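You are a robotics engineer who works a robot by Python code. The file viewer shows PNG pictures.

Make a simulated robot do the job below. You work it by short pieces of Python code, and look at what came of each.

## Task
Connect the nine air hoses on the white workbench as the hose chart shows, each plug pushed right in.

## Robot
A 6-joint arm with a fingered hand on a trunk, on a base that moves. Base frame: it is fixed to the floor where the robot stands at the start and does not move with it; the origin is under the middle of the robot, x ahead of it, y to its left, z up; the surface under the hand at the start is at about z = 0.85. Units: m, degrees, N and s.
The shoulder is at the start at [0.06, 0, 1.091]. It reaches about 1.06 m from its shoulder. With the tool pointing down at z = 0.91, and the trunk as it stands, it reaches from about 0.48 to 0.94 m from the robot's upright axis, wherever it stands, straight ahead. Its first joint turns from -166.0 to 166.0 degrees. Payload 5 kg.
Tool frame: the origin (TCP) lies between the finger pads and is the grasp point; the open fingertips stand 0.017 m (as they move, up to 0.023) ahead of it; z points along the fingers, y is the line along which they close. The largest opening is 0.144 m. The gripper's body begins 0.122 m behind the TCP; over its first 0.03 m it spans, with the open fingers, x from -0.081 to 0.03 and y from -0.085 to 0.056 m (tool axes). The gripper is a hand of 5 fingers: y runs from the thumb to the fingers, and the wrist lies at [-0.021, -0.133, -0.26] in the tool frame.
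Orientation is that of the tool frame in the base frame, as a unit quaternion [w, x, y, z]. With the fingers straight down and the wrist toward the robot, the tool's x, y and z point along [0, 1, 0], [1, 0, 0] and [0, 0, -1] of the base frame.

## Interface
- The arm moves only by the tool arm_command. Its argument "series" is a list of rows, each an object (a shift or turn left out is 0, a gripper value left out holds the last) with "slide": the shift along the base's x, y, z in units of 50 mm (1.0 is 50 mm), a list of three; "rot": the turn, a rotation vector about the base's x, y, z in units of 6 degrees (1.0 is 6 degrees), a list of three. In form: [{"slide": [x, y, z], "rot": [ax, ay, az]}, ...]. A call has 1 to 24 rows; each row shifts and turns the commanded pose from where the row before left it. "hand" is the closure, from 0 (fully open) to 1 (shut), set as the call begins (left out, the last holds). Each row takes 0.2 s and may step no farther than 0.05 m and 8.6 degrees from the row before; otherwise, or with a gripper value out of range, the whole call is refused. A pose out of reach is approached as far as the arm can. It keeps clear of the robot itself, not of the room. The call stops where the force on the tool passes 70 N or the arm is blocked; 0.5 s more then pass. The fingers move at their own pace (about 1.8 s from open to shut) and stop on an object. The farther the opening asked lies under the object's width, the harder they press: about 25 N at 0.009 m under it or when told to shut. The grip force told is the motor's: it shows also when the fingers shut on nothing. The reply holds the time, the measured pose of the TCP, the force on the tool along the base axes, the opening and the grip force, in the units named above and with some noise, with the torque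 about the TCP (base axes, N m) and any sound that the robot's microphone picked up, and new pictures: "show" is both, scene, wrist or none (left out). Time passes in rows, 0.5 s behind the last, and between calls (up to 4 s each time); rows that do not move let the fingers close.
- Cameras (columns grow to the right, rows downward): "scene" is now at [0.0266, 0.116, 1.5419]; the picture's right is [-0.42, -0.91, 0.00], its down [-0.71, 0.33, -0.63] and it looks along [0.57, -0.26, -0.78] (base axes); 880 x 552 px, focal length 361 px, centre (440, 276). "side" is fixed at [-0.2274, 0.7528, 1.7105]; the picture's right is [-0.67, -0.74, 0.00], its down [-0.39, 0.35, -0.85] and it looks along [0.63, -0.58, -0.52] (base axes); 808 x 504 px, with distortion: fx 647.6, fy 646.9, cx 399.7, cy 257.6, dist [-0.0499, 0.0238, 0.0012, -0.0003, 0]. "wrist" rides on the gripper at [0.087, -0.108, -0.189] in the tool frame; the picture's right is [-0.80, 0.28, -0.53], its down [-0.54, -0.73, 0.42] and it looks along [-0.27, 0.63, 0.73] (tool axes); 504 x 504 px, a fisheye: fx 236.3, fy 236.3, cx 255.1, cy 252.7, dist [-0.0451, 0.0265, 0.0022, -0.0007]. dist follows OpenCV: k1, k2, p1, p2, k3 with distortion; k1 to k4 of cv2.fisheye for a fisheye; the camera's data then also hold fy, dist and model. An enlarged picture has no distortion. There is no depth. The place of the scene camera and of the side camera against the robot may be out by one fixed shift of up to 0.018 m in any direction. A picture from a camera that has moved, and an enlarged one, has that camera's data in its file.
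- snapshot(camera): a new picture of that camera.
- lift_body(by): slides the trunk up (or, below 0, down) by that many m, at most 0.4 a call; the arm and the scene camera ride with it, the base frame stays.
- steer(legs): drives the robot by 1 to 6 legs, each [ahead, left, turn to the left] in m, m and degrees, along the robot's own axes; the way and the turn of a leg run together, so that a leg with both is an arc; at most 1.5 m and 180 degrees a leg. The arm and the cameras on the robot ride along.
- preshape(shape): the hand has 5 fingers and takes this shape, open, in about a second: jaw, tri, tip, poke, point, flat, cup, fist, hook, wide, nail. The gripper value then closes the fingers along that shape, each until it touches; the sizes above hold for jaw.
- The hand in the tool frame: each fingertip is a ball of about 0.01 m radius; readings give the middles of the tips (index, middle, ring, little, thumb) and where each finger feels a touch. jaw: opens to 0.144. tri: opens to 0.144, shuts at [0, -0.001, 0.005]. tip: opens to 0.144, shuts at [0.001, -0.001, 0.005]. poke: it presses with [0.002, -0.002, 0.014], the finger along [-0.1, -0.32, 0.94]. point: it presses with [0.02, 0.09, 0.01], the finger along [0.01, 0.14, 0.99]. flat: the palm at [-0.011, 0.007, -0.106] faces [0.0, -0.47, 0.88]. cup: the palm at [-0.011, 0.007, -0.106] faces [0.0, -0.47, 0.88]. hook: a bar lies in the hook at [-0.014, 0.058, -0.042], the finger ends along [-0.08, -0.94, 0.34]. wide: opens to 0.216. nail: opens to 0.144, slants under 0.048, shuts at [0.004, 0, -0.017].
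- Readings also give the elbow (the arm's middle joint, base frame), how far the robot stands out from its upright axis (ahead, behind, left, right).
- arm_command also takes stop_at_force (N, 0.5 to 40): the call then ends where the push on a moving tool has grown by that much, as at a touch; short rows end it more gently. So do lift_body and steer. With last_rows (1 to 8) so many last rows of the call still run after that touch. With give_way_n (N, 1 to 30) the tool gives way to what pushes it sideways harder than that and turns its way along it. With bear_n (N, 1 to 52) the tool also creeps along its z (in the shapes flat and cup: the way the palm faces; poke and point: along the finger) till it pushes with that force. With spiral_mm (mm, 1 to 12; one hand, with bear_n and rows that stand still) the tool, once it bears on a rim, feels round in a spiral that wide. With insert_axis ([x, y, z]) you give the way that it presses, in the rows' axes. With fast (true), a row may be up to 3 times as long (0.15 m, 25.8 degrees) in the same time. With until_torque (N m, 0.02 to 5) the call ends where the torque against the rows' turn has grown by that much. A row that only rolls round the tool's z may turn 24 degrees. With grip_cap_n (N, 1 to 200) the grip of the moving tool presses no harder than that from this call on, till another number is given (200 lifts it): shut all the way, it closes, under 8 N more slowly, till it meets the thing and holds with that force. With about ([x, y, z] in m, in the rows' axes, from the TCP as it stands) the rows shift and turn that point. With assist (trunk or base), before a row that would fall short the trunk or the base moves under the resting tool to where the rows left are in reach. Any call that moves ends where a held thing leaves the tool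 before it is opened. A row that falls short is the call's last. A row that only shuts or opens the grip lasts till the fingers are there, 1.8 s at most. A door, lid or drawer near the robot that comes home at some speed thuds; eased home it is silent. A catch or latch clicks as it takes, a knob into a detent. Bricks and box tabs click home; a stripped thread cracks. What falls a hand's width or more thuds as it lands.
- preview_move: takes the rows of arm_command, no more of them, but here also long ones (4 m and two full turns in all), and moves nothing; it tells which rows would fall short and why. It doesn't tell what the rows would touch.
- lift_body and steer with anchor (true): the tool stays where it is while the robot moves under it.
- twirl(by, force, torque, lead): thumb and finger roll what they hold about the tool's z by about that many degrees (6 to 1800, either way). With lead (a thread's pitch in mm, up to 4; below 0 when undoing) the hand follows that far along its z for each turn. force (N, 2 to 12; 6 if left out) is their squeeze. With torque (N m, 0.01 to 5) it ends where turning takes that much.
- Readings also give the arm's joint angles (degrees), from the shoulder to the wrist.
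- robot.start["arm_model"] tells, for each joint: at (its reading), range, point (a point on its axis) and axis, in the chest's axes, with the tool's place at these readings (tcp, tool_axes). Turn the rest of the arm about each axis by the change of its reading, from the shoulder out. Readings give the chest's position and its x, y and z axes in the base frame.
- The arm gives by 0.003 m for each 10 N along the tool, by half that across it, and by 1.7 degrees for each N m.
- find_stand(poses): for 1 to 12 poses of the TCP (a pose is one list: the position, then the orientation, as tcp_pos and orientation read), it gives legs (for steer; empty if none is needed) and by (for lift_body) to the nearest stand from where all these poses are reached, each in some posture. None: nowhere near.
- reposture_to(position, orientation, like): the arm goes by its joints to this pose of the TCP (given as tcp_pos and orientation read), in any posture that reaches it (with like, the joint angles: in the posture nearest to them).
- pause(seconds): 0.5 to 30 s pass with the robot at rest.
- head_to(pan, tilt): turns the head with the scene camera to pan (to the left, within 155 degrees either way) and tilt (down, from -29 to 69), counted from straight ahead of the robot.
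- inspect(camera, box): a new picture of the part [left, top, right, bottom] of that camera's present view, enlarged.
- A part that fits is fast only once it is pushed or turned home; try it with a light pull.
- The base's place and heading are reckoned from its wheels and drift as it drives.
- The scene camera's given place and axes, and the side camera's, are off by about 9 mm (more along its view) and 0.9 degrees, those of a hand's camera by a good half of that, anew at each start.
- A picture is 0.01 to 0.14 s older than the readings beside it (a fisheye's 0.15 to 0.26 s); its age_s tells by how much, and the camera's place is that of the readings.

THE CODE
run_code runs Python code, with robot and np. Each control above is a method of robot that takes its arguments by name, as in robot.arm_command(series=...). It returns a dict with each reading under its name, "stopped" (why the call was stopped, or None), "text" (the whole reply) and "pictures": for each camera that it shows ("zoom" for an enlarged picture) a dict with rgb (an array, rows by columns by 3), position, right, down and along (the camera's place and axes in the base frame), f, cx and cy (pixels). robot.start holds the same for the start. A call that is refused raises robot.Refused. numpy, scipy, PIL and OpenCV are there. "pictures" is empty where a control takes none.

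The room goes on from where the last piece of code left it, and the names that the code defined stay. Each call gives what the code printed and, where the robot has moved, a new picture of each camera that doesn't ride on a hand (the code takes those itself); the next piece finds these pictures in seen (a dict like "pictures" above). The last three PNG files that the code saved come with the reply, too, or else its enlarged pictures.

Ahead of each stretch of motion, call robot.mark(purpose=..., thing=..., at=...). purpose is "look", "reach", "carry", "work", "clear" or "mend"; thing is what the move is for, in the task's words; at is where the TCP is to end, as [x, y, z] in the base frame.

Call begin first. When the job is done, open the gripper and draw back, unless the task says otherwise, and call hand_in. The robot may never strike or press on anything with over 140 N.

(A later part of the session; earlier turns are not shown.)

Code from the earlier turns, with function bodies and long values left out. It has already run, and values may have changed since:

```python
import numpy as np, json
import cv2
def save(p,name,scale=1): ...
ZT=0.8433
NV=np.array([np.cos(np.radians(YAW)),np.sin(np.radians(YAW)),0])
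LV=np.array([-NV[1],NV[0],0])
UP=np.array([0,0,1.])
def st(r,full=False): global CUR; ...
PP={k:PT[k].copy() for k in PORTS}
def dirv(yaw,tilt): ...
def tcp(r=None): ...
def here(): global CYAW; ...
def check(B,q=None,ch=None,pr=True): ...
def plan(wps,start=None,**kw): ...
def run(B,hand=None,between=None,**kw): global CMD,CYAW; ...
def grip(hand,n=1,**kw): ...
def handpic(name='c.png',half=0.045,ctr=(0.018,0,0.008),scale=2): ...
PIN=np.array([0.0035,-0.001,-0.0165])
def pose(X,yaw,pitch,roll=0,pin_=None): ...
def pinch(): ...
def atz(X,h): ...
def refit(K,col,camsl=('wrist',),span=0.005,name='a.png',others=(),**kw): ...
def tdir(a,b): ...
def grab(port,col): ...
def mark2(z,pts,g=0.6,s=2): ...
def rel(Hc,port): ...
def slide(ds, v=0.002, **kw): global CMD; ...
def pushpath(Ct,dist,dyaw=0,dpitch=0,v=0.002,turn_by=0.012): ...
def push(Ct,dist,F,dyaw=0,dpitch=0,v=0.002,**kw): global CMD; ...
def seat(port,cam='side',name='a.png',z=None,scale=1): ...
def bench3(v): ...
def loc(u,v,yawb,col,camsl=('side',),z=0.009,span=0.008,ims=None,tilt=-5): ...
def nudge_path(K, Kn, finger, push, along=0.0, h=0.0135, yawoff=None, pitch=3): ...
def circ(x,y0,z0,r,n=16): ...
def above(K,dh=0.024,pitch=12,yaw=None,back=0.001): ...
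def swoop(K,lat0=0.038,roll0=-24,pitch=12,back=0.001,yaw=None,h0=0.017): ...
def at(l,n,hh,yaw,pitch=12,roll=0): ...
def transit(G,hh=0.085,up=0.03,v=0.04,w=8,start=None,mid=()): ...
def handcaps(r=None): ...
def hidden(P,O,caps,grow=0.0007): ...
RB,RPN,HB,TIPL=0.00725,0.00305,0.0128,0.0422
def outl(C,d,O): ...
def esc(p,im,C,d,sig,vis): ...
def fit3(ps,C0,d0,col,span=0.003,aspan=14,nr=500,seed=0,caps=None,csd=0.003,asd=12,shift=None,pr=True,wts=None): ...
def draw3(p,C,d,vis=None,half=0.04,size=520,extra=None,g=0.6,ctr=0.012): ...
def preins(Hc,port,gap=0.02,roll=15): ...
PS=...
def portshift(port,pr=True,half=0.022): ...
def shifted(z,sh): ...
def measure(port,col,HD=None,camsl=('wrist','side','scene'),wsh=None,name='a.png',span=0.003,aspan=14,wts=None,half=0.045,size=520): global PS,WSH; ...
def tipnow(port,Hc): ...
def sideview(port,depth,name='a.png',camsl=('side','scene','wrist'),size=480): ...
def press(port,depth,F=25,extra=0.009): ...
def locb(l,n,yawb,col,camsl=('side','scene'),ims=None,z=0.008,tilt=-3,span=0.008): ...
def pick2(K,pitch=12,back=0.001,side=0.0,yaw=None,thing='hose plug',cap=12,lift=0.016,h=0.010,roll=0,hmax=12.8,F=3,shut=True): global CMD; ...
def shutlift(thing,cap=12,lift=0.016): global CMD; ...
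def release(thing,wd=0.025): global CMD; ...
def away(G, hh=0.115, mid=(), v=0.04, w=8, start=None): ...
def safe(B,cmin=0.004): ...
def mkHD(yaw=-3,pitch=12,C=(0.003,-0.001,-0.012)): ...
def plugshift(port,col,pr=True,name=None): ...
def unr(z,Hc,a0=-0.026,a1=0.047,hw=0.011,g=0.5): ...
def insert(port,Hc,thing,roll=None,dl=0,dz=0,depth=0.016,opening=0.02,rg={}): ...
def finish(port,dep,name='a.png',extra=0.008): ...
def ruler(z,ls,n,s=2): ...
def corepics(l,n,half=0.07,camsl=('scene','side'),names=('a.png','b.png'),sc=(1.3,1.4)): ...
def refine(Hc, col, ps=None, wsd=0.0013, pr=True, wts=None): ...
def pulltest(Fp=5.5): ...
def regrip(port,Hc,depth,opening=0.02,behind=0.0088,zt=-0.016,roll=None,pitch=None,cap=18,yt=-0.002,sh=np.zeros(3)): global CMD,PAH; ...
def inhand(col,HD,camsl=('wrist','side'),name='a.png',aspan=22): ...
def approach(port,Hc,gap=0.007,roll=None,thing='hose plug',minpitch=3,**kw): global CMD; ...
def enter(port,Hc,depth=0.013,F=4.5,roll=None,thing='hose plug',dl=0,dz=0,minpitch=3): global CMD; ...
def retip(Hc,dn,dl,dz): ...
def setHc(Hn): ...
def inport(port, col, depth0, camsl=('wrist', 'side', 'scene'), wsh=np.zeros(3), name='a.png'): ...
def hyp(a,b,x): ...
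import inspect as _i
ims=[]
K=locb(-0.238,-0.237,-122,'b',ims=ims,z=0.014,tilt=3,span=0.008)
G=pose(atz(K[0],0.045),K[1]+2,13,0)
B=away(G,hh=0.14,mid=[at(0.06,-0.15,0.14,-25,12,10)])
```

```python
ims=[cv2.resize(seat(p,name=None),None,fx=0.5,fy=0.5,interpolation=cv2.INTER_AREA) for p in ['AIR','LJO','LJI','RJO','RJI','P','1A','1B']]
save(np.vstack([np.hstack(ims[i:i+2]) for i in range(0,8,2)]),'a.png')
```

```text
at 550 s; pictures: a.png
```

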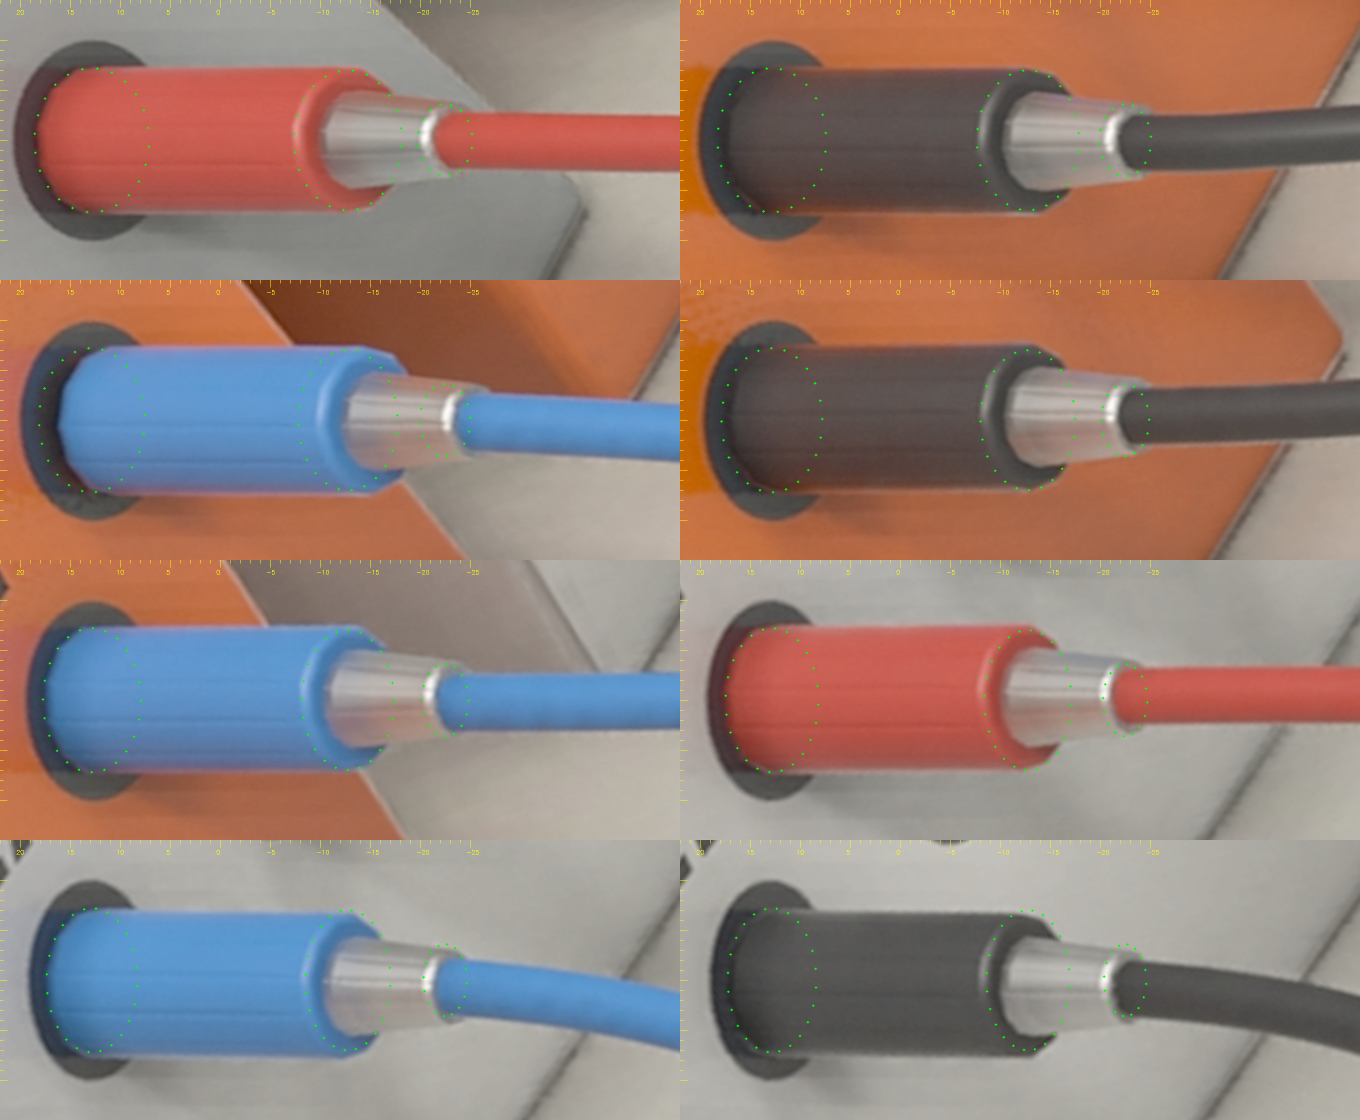

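```python
TODO=['re-press LJI']
X=K[0]-0.002*dirv(K[1],0);G=pose(atz(X,0.0158),K[1]+1,13,0);CMD=None
robot.mark(purpose='reach',thing='blue hose free plug',at=G[:3].tolist())
B=plan([G+[0,0,0.012,0,0,0],G+[0,0,0.003,0,0,0],G],v=0.005,w=2.5,ease=False)
r=run(B,stop_at_force=2.5)
p,R=tcp();print([round(float((p+R@f)[2]-ZT)*1000,1) for f in (CUR['fingertips'][0],CUR['fingertips'][4])],((pinch()-X)*1000).round(1))
handpic('a.png',half=0.04,ctr=(0.012,-0.005,-0.012),scale=1)
corepics(-0.238,-0.24,0.05,('side',),('c.png',))
```

```text
t 551.8 p [0.5483, -0.2226, 0.8501] F [0.5, 0.0, 1.6] T [0.0, 0.01, -0.03] w 0.0275 g 0.0 q [16.4, 41.0, 0.0, 66.4, -65.8, 142.5, 129.6] stop None {}
  err mm [1.5 0.4 0.4] deg [ 0.22 -0.18  0.04]
[14.0, 17.4] [1.5 0.4 3. ]
at 552 s; pictures: scene, side, a.png, c.png
```

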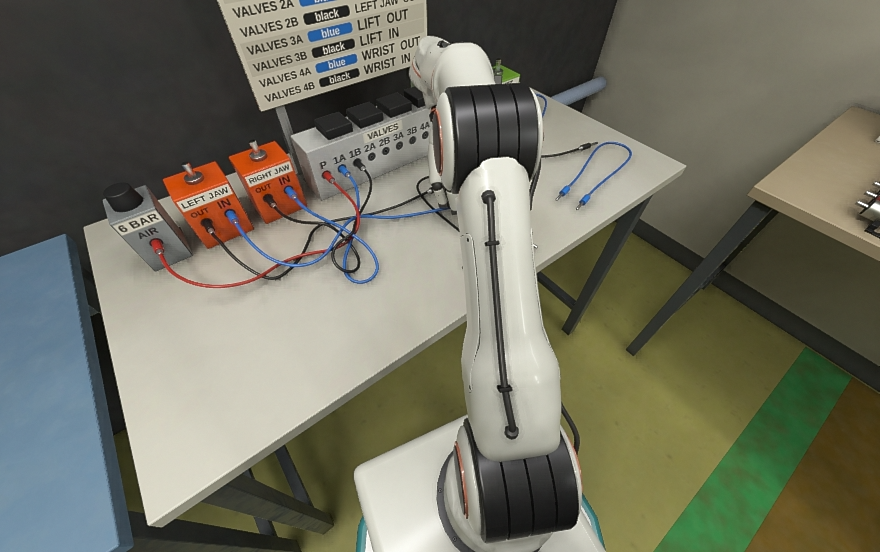

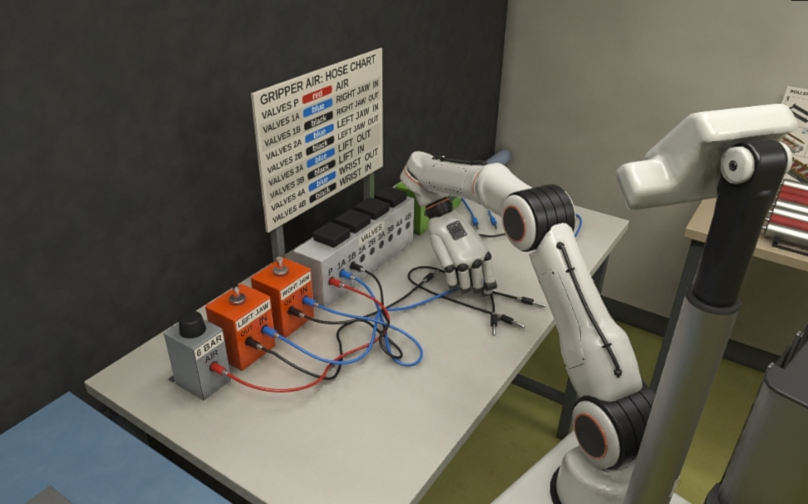

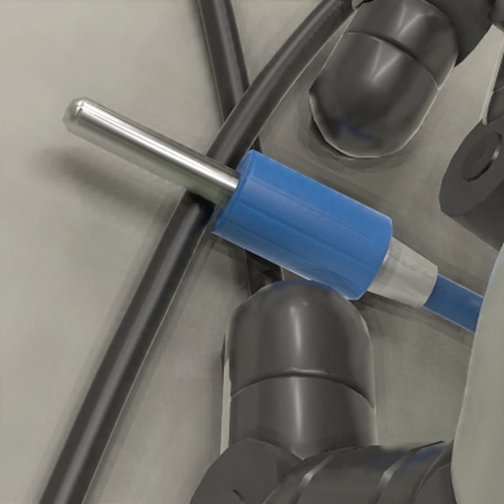

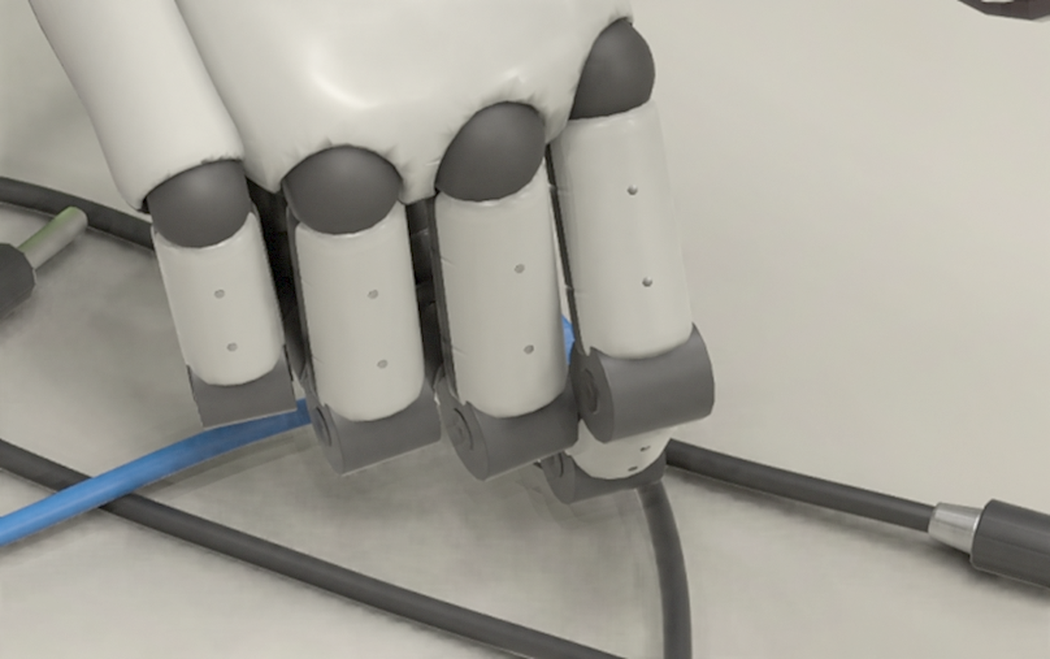

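```python
r=grip(1.0,n=4,grip_cap_n=5)
if r['gripper_width']>0.004:
    CMD=None;m=here();robot.mark(purpose='carry',thing='blue hose plug to 2A',at=(m[:3]+[0,0,0.018]).tolist())
    r=run(plan([m+[0,0,0.018,0,0,0]],v=0.008),grip_cap_n=14)
handpic('a.png',half=0.045,ctr=(0.012,-0.005,-0.012),scale=1)
```

```text
t 553.9 p [0.5483, -0.2226, 0.8502] F [0.7, 0.2, 1.5] T [0.0, 0.0, 0.01] w 0.0083 g 5.3 q [16.5, 40.9, 0.0, 66.4, -65.7, 142.4, 129.7] stop None {'touch': [[0.0042, 0.0042, -0.0146], None, None, None, [0.003, -0.0097, -0.0161]]}
  tips [0.0047, 0.0121, -0.0158] [0.0035, -0.0193, -0.0176] ['touch: [[0.0042, 0.0042, -0.0146], -, -, -, [0.003, -0.0097, -0.0161]]']
t 555.0 p [0.5484, -0.2224, 0.8671] F [-0.7, 0.5, -0.7] T [-0.02, -0.02, 0.01] w 0.0065 g 14.0 q [16.5, 40.3, 0.0, 64.9, -69.4, 147.0, 125.6] stop None {'touch': [[0.004, 0.0038, -0.0151], None, None, None, [0.0036, -0.0106, -0.0157]]}
  >> ['touch: [[0.004, 0.0038, -0.0151], -, -, -, [0.0036, -0.0106, -0.0157]]']
  err mm [ 0.1  0.2 -1.1] deg [0. 0. 0.]
at 555 s; pictures: scene, side, a.png
```

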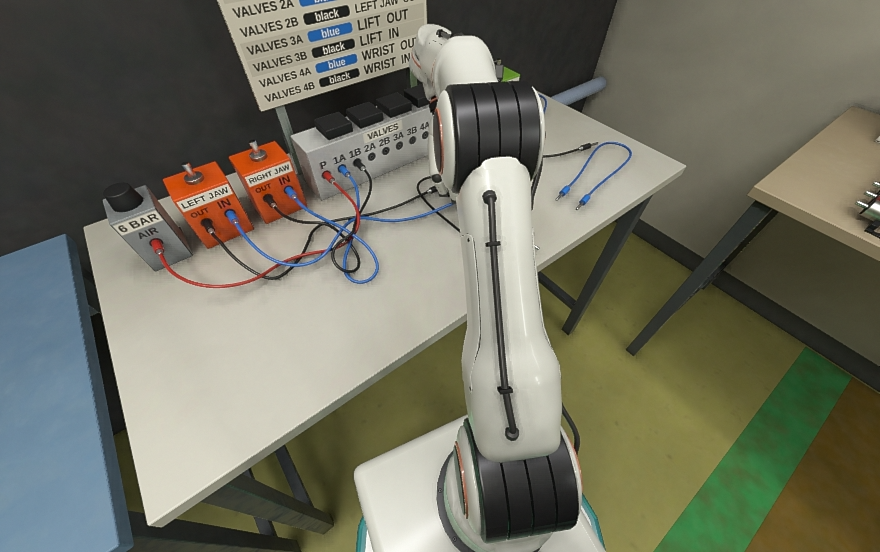

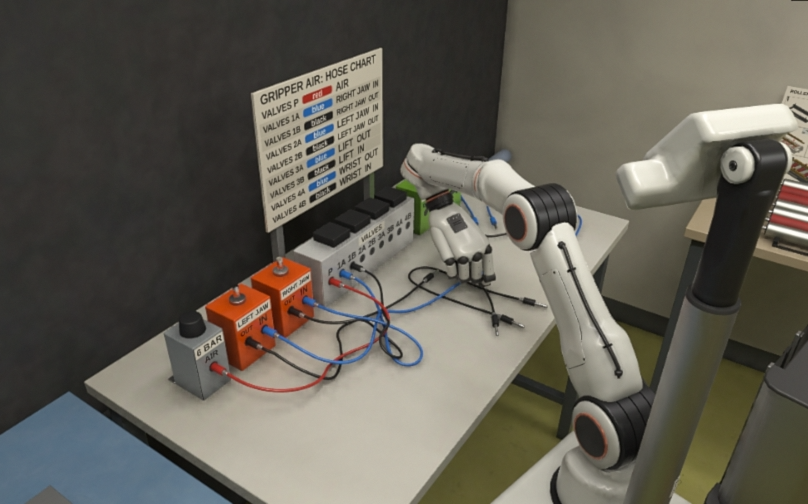

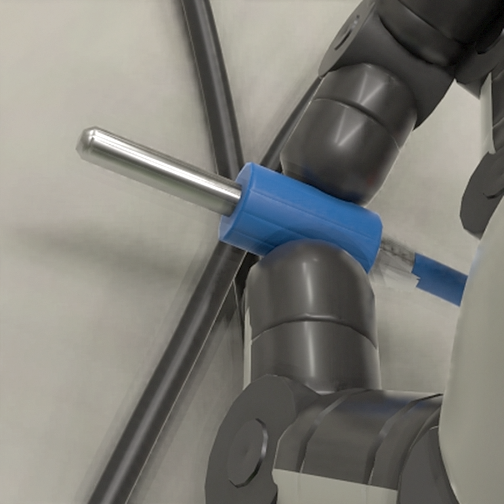

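```python
HD=mkHD(-3,12,C=(0.005,-0.003,-0.0155))
Gp=preins(HD,'2A',gap=0.022,roll=17)+[0,0,.002,0,0,0]
B=plan([at(-0.228,-0.215,0.055,-92,13,2),at(-0.19,-0.16,0.075,-45,12,8),at(-0.135,-0.112,0.072,-5,12,15),Gp+np.r_[-0.014*NV+0.003*UP,0,0,0],Gp],v=0.025,w=7)
if safe(B):
    robot.mark(purpose='carry',thing='blue hose plug to 2A',at=Gp[:3].tolist())
    r=run(B,grip_cap_n=17)
    sh,sc,_=plugshift('1B','k',name='b.png')
    Hc=measure('2A','b',HD,wsh=sh)
```

```text
rows 19 end q [  3.  18.   0.  91. -40.  70.  72.] err 0.0000 margins [147.  78.  51.  93.  17.  46.] j6min 69 maxstep 7.0 wrist n max -0.075
  clearance to boxes [('thenar', 52), ('thIP', 54), ('thTip', 54)] to bench [('thIP', 24), ('thTip', 24)]
PREVIEW: every row is in reach
t 559.3 p [0.6862, -0.0631, 0.8937] F [0.3, 1.0, -0.4] T [0.02, -0.02, 0.0] w 0.0066 g 17.3 q [2.3, 17.8, 0.0, 90.8, -40.1, 70.0, 72.1] stop None {'touch': [[0.0047, 0.0048, -0.0145], None, None, None, [0.0033, -0.0104, -0.0161]]}
  >> ['touch: [[0.0047, 0.0048, -0.0145], -, -, -, [0.0033, -0.0104, -0.0161]]']
  err mm [-0.7  1.5 -0.7] deg [ 0.09 -0.25  0.04]
plugshift 1B n -0.4 s 1.0 score 0.78 n,l,z [-0.4  1.  -0. ]
   side port off l 0.1 z -0.0 (0.99)
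fit3 C [ 0.0064 -0.0016 -0.0118] yaw -7.0 pitch 10.0 scores [0.64, 0.22, 0.33] alt [(0.022, [0.3, -1.6, -2.8])]
  tip n,l,z [-20.3   3.6  -0.3] axis yaw 3.4 tilt 2.8
at 559 s; pictures: scene, side, b.png, a.png
```

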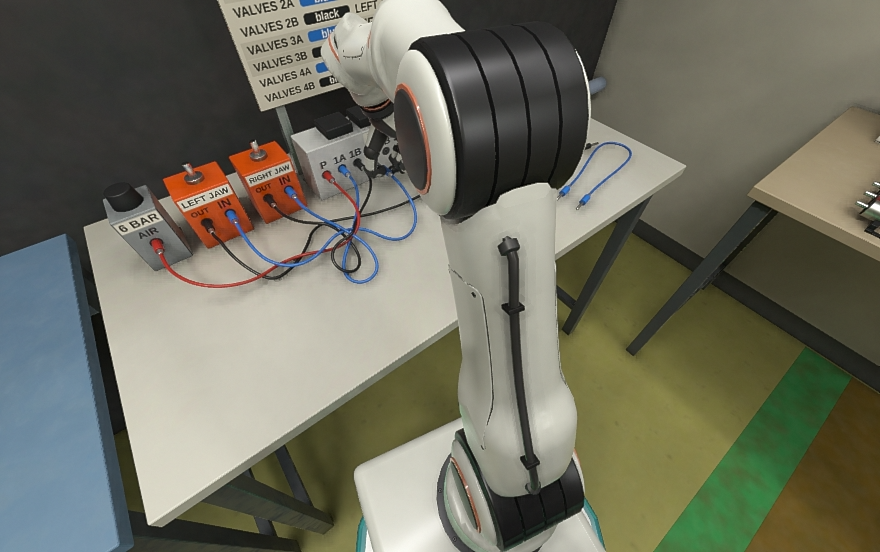

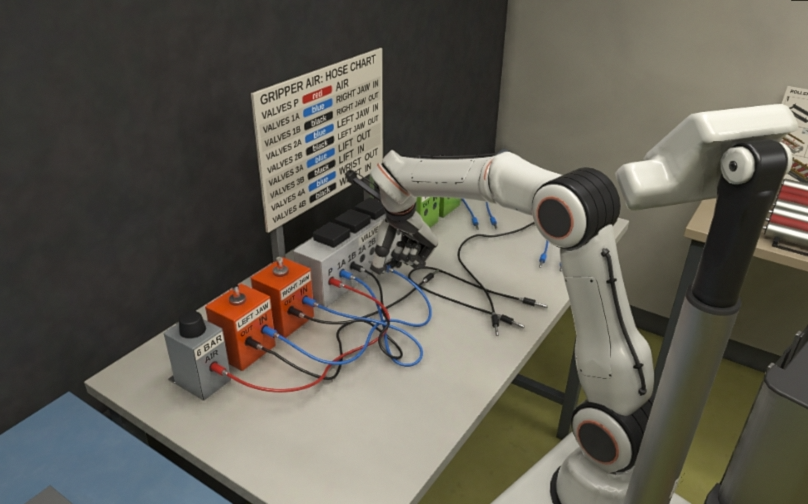

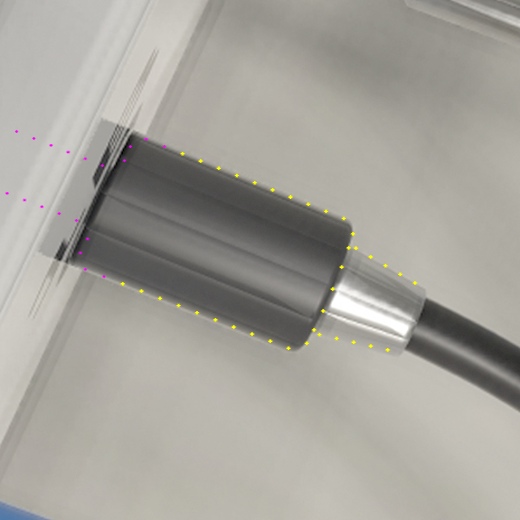

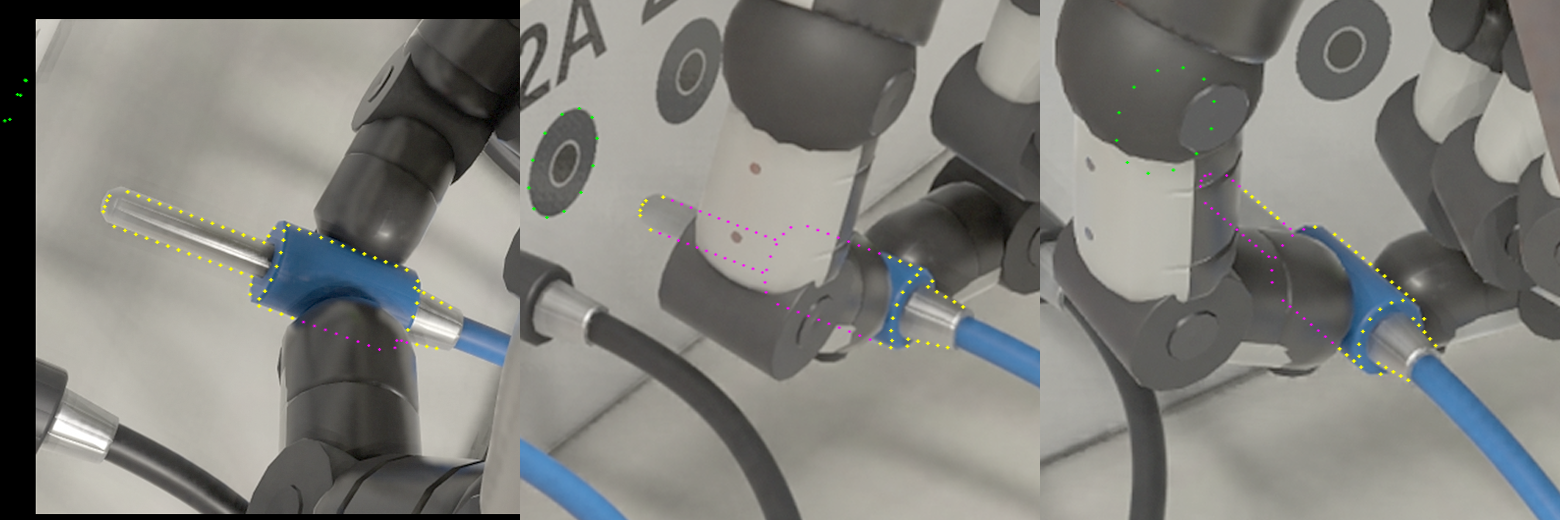

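```python
save(np.hstack([draw3(z,Hc['Cw'],Hc['dw'],v,half=0.016,size=560,ctr=0.036) for z,v in list(zip(PS,Hc['vis']))[:2]]),'a.png')
```

```text
at 559 s; pictures: a.png
```

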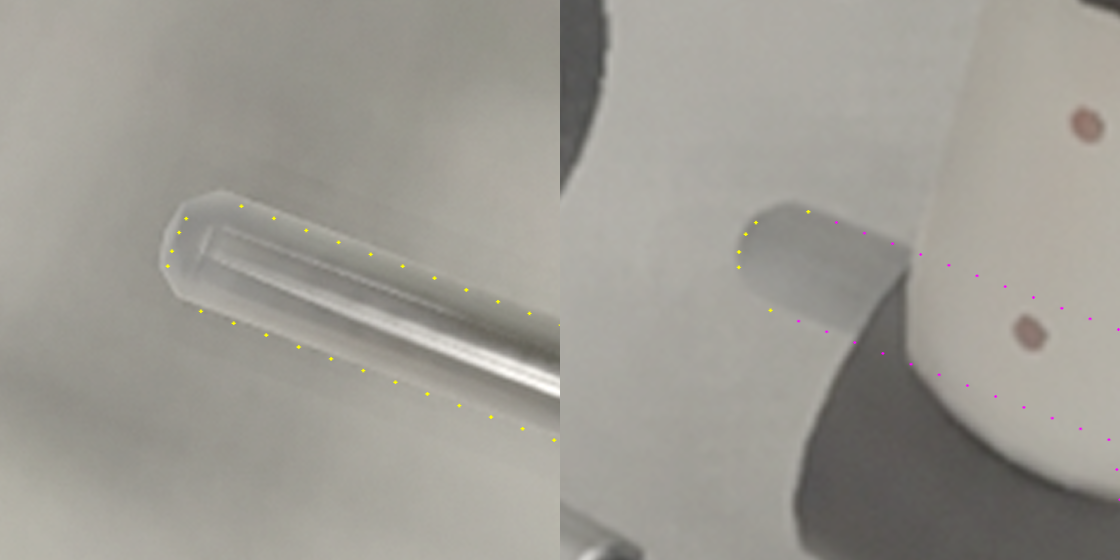

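```python
e=enter('2A',Hc,depth=0.016,F=6.5,roll=18,thing='blue hose plug')
sideview('2A',e[0]/1000,name='a.png')
```

```text
t 562.0 p [0.7195, -0.0563, 0.896] F [-2.7, -0.2, 0.2] T [0.0, -0.03, -0.01] w 0.0062 g 16.9 q [1.4, 25.9, 0.0, 78.4, -42.5, 80.0, 70.2] stop None {'touch': [[0.0036, 0.0042, -0.0145], None, None, None, [0.0031, -0.0103, -0.0153]]}
  >> ['touch: [[0.0036, 0.0042, -0.0145], -, -, -, [0.0031, -0.0103, -0.0153]]']
  err mm [-1.6 -0.7 -0.3] deg [-0.15  0.35 -0.02]
  tip n,l,z [14.2 -0.5 -0. ] F n,l,z [-2.7  0.4  0.2]
at 562 s; pictures: scene, side, a.png
```

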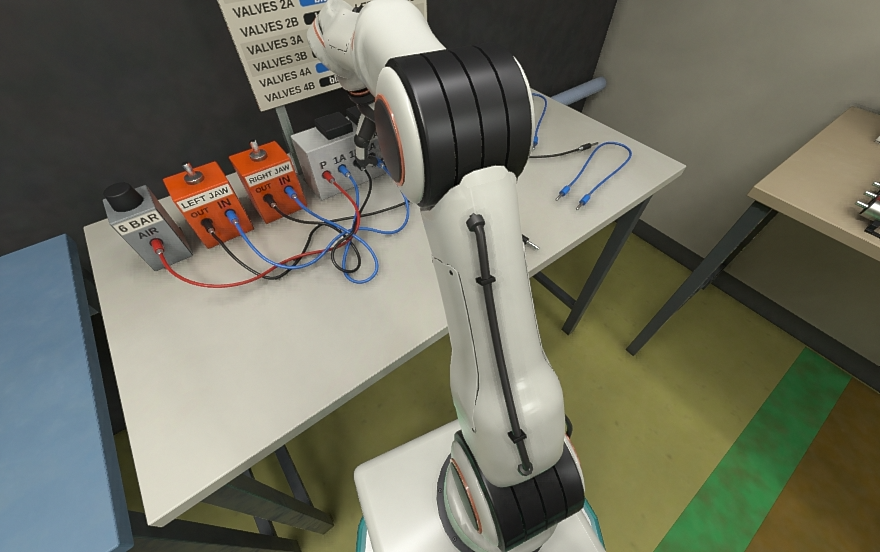

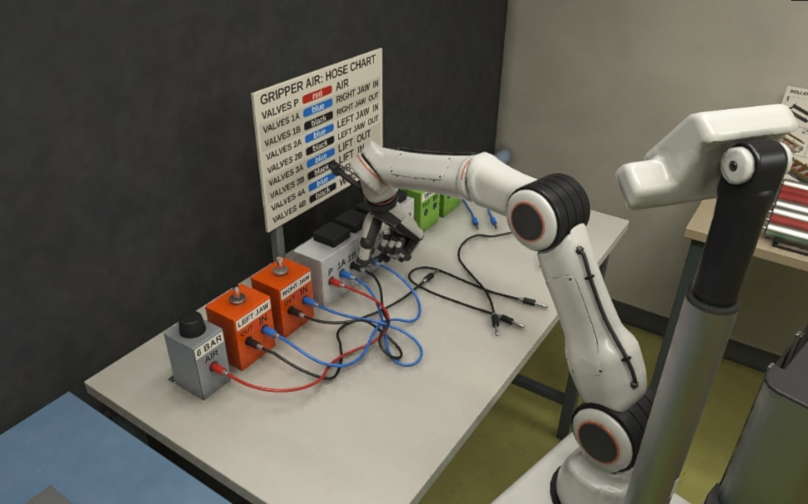

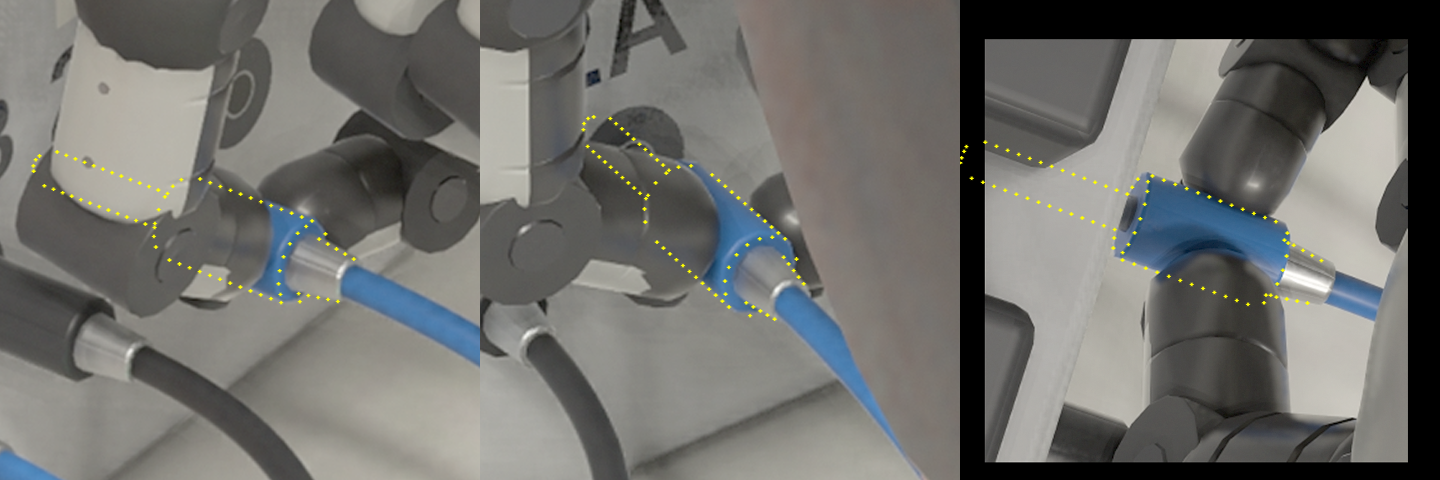

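```python
dep=e[0]/1000
r=regrip('2A',Hc,dep,zt=-0.0165)
sideview('2A',dep,name='a.png')
```

```text
t 564.5 p [0.7026, -0.0592, 0.8934] F [-0.2, -0.2, 0.8] T [-0.01, -0.01, 0.01] w 0.0209 g 0.0 q [2.5, 21.0, 0.0, 86.3, -39.0, 71.6, 67.8] stop None {}
  err mm [1.  0.6 1.4] deg [-0.02 -0.05 -0.19]
t 566.0 p [0.7027, -0.0597, 0.8934] F [-0.3, -1.0, 0.1] T [-0.06, 0.12, -0.06] w 0.0022 g 17.9 q [2.5, 21.1, 0.0, 86.2, -39.0, 71.6, 67.8] stop None {'touch': [[0.0048, 0.0032, -0.0164], None, None, None, [0.0036, -0.0058, -0.018]]}
  tips [0.0048, 0.0104, -0.016] [0.0034, -0.0139, -0.0182] ['touch: [[0.0048, 0.0032, -0.0164], -, -, -, [0.0036, -0.0058, -0.018]]']
  port axis in tool [ 0.0027 -0.0017 -0.0153]
at 566 s; pictures: scene, side, a.png
```

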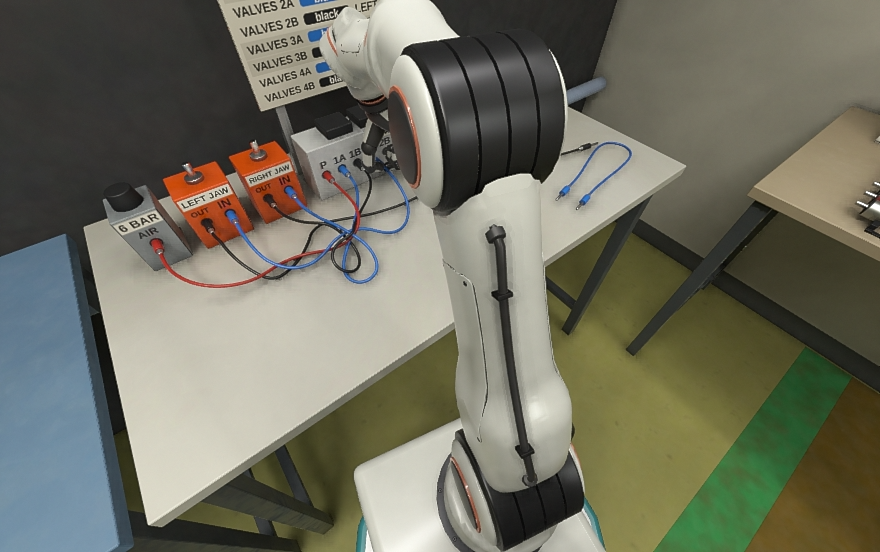

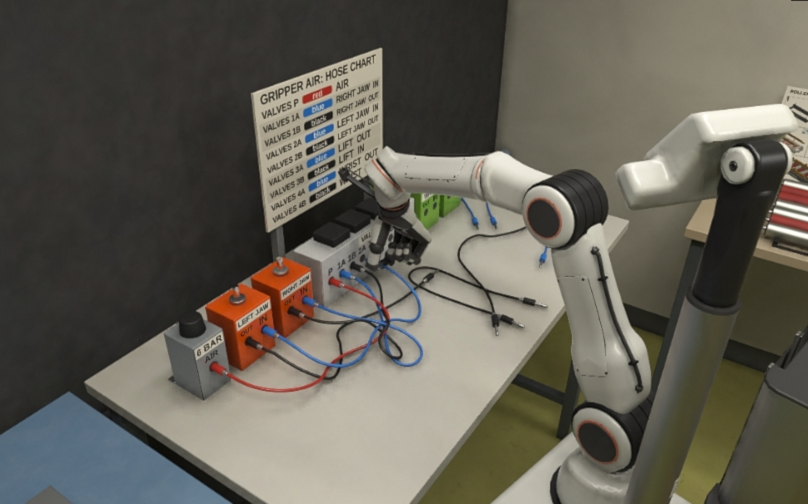

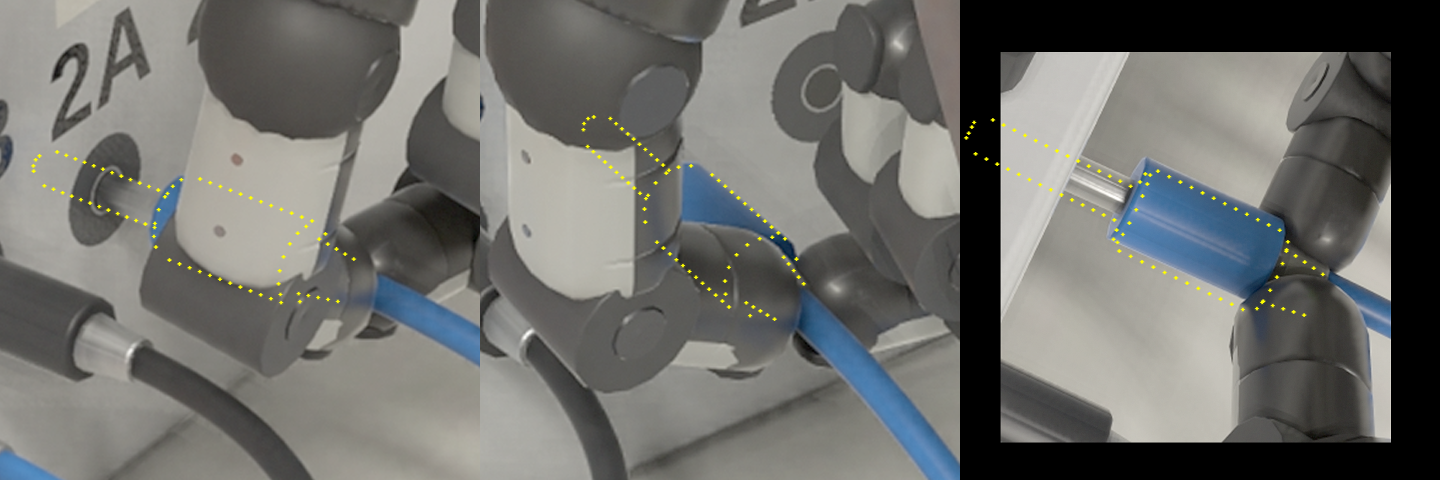

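```python
sn=finish('2A',dep)
sh2,sc,_=plugshift('1B','k'); sh3,sc,_=plugshift('2A','b')
```

```text
t 567.7 p [0.7091, -0.0589, 0.8917] F [-9.8, -1.0, 1.2] T [0.02, -0.09, -0.19] w 0.0021 g 17.6 q [2.4, 21.9, 0.0, 85.1, -39.1, 72.1, 68.2] stop stopped in row 6: the force on the tool changed by as much as was asked; the commanded pose now lies on the row's line, as far along as the tool got {'touch': [[0.0101, 0.0039, -0.0163], None, None, None, [0.0038, -0.0059, -0.0172]]}
  >> ['touch: [[0.0101, 0.0039, -0.0163], -, -, -, [0.0038, -0.0059, -0.0172]]']
  moved n,l,z [ 6.4 -0.7 -1.7] F n,l,z [-9.8  1.3  1.2]
  pinch n -42.2
snap False
plugshift 1B n 1.1 s 0.2 score 0.83 n,l,z [ 1.1  0.2 -0.2]
plugshift 2A n -3.5 s -0.9 score 0.45 n,l,z [-3.5 -0.8  0.7]
at 568 s; pictures: scene, side, a.png
```

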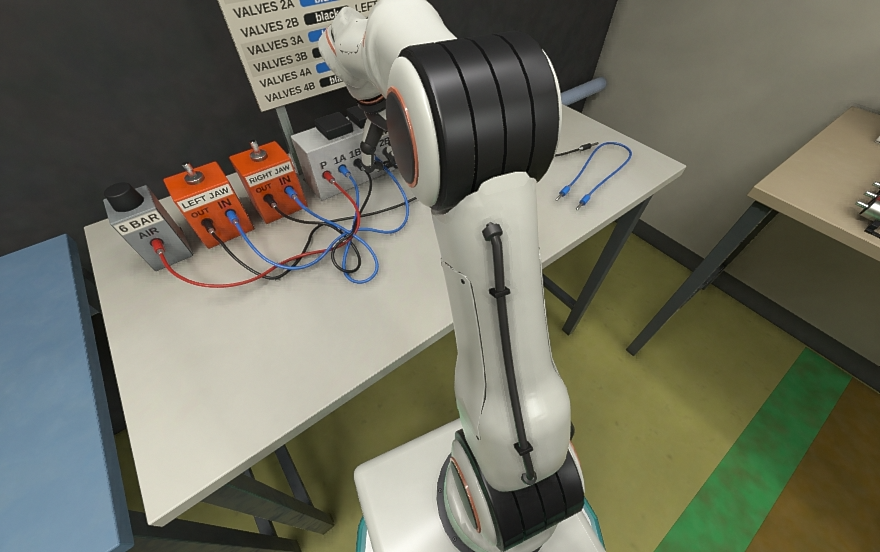

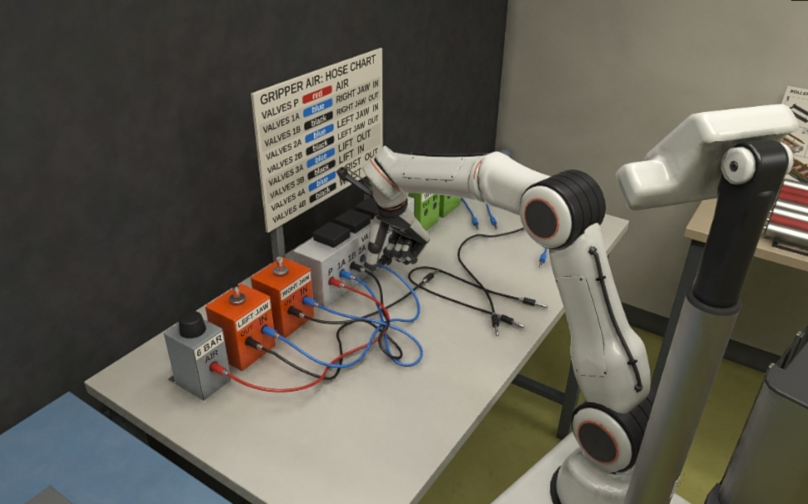

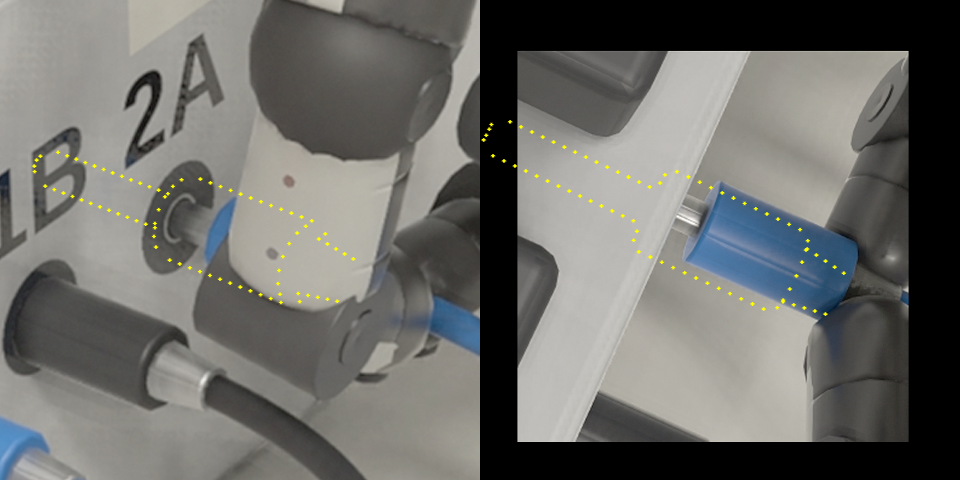

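```python
d2,Cp,dp=inport('2A','b',0.0205,wsh=sh2)
p,R=tcp();X=PP['2A']+(d2-TIPL-HB-0.0088)*NV;print('axis in tool',R.T@(X-p),CUR['fingertips'][0],CUR['fingertips'][4],here())
handpic('b.png',half=0.028,ctr=(0.012,-0.003,-0.014),scale=1.6)
```

```text
inport depth 19.0 yaw 3.4 tilt 4.3 centre off l,z [-1.5 -1.9] [np.float64(0.39), np.float64(0.39), np.float64(0.39), np.float64(0.39)]
axis in tool [ 0.0014 -0.0029 -0.017 ] [0.0075, 0.0105, -0.0162] [0.0026, -0.0141, -0.0178] [ 0.7091 -0.0589  0.8917 11.4943  9.9905 17.9302]
at 568 s; pictures: a.png, b.png
```

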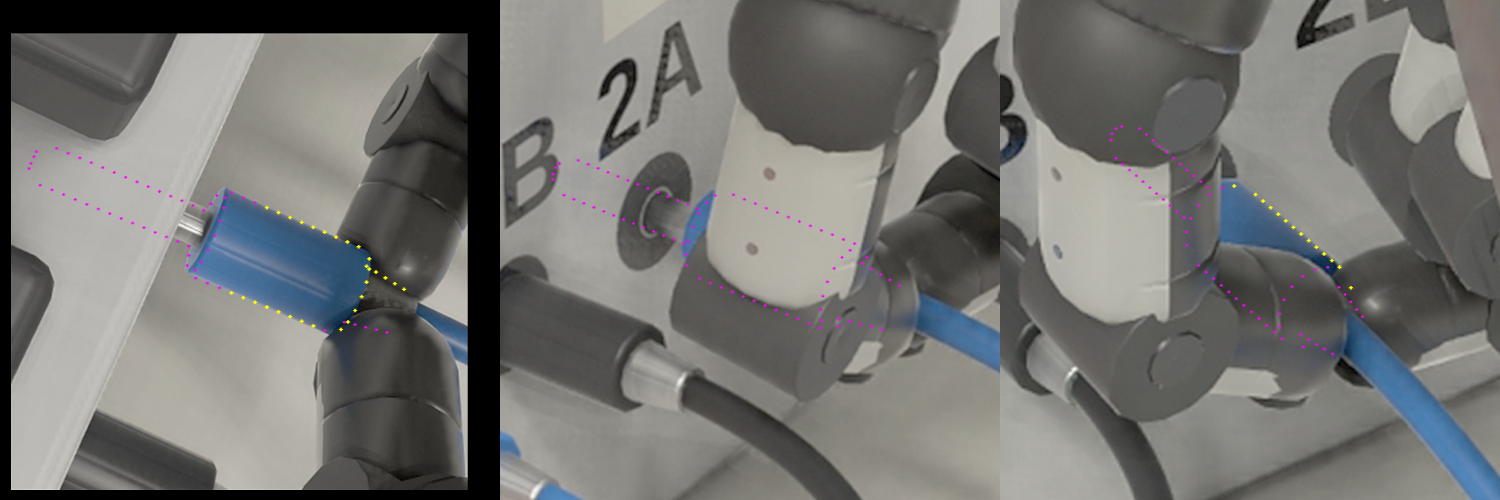

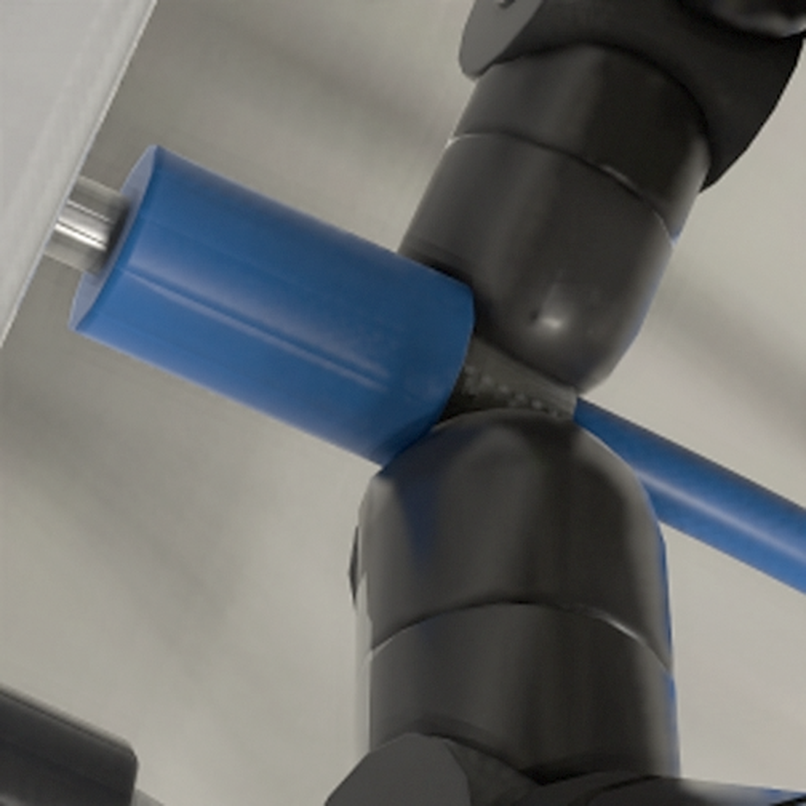

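```python
robot.mark(purpose='work',thing='blue hose plug into 2A',at=(here()[:3]+0.01*NV+0.002*LV+0.002*UP).tolist())
r=slide([(-0.002,0.0022,0.0024)],v=0.002)
d2,Cp,dp=inport('2A','b',0.0195,wsh=sh2)
```

```text
t 568.5 p [0.7056, -0.0571, 0.8941] F [-1.8, -2.1, -1.8] T [0.02, 0.01, -0.11] w 0.0017 g 17.8 q [2.3, 21.8, 0.0, 85.0, -39.2, 72.7, 67.9] stop None {'touch': [[0.0094, 0.0048, -0.0163], None, None, None, [0.0041, -0.0054, -0.0167]]}
  >> ['touch: [[0.0094, 0.0048, -0.0163], -, -, -, [0.0041, -0.0054, -0.0167]]']
  err mm [-1.1  0.1  0. ] deg [ 0.11 -0.09  0.11]
  moved n,l,z [-3.   2.6  2.4] F n,l,z [-2.2 -1.6 -1.8]
inport depth 16.8 yaw -2.1 tilt -3.2 centre off l,z [1.1 1.6] [np.float64(0.48), np.float64(0.48), np.float64(0.48), np.float64(0.48)]
at 569 s; pictures: scene, side, a.png
```

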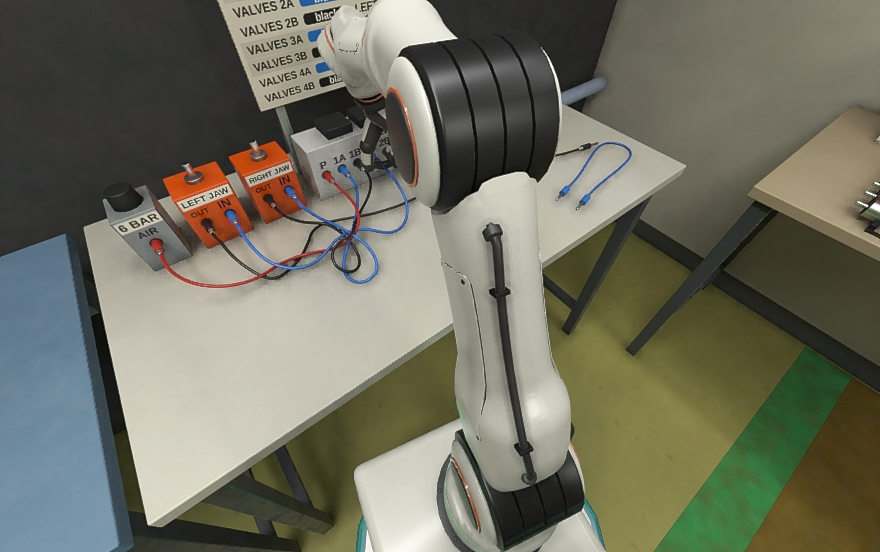

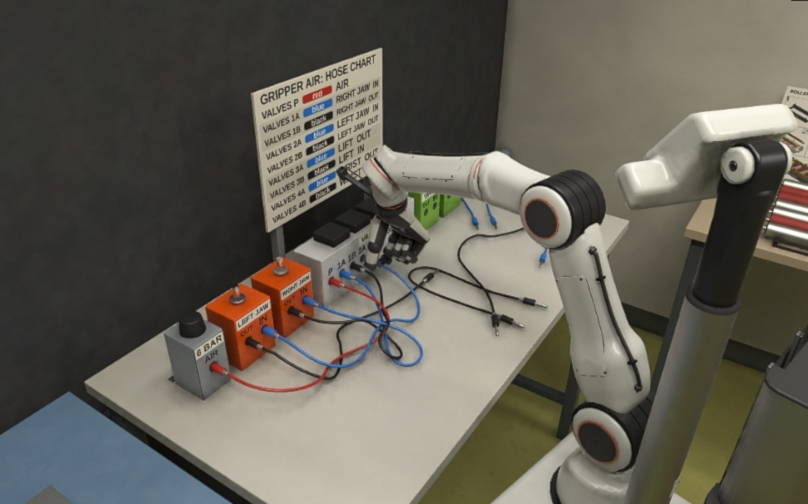

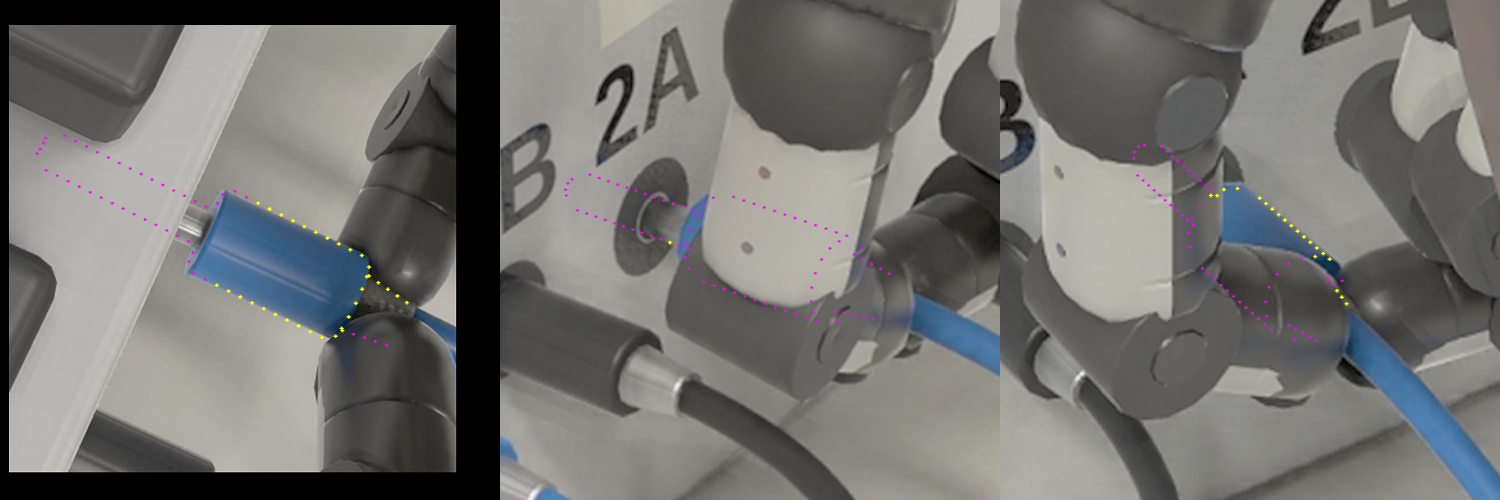

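```python
robot.mark(purpose='mend',thing='blue hose plug into 2A',at=(here()[:3]-0.002*NV).tolist())
r=regrip('2A',Hc,0.0178,opening=0.014,behind=0.0096,zt=-0.0160,cap=14)
d2,Cp,dp=inport('2A','b',0.0178,wsh=sh2)
```

```text
t 570.3 p [0.7052, -0.0584, 0.8924] F [-0.5, 0.6, -0.6] T [0.01, 0.04, 0.0] w 0.0152 g 0.0 q [2.5, 21.5, 0.0, 85.6, -38.8, 71.8, 67.2] stop None {}
  err mm [ 0.9  0.8 -0.1] deg [ 0.33 -0.19 -0.07]
t 571.5 p [0.705, -0.0584, 0.8923] F [-0.9, 0.1, -0.3] T [0.0, -0.01, -0.03] w 0.004 g 6.9 q [2.5, 21.5, 0.0, 85.6, -38.9, 71.9, 67.3] stop None {'touch': [[0.0057, 0.0017, -0.0174], None, None, None, [0.0039, -0.0069, -0.0188]]}
  tips [0.005, 0.0099, -0.0157] [0.0034, -0.0147, -0.0185] ['touch: [[0.0057, 0.0017, -0.0174], -, -, -, [0.0039, -0.0069, -0.0188]]']
  port axis in tool [ 0.0031 -0.0014 -0.0165]
inport depth 17.0 yaw -0.8 tilt -1.3 centre off l,z [0.4 0.7] [np.float64(0.54), np.float64(0.54), np.float64(0.54), np.float64(0.45)]
at 572 s; pictures: scene, side, a.png
```

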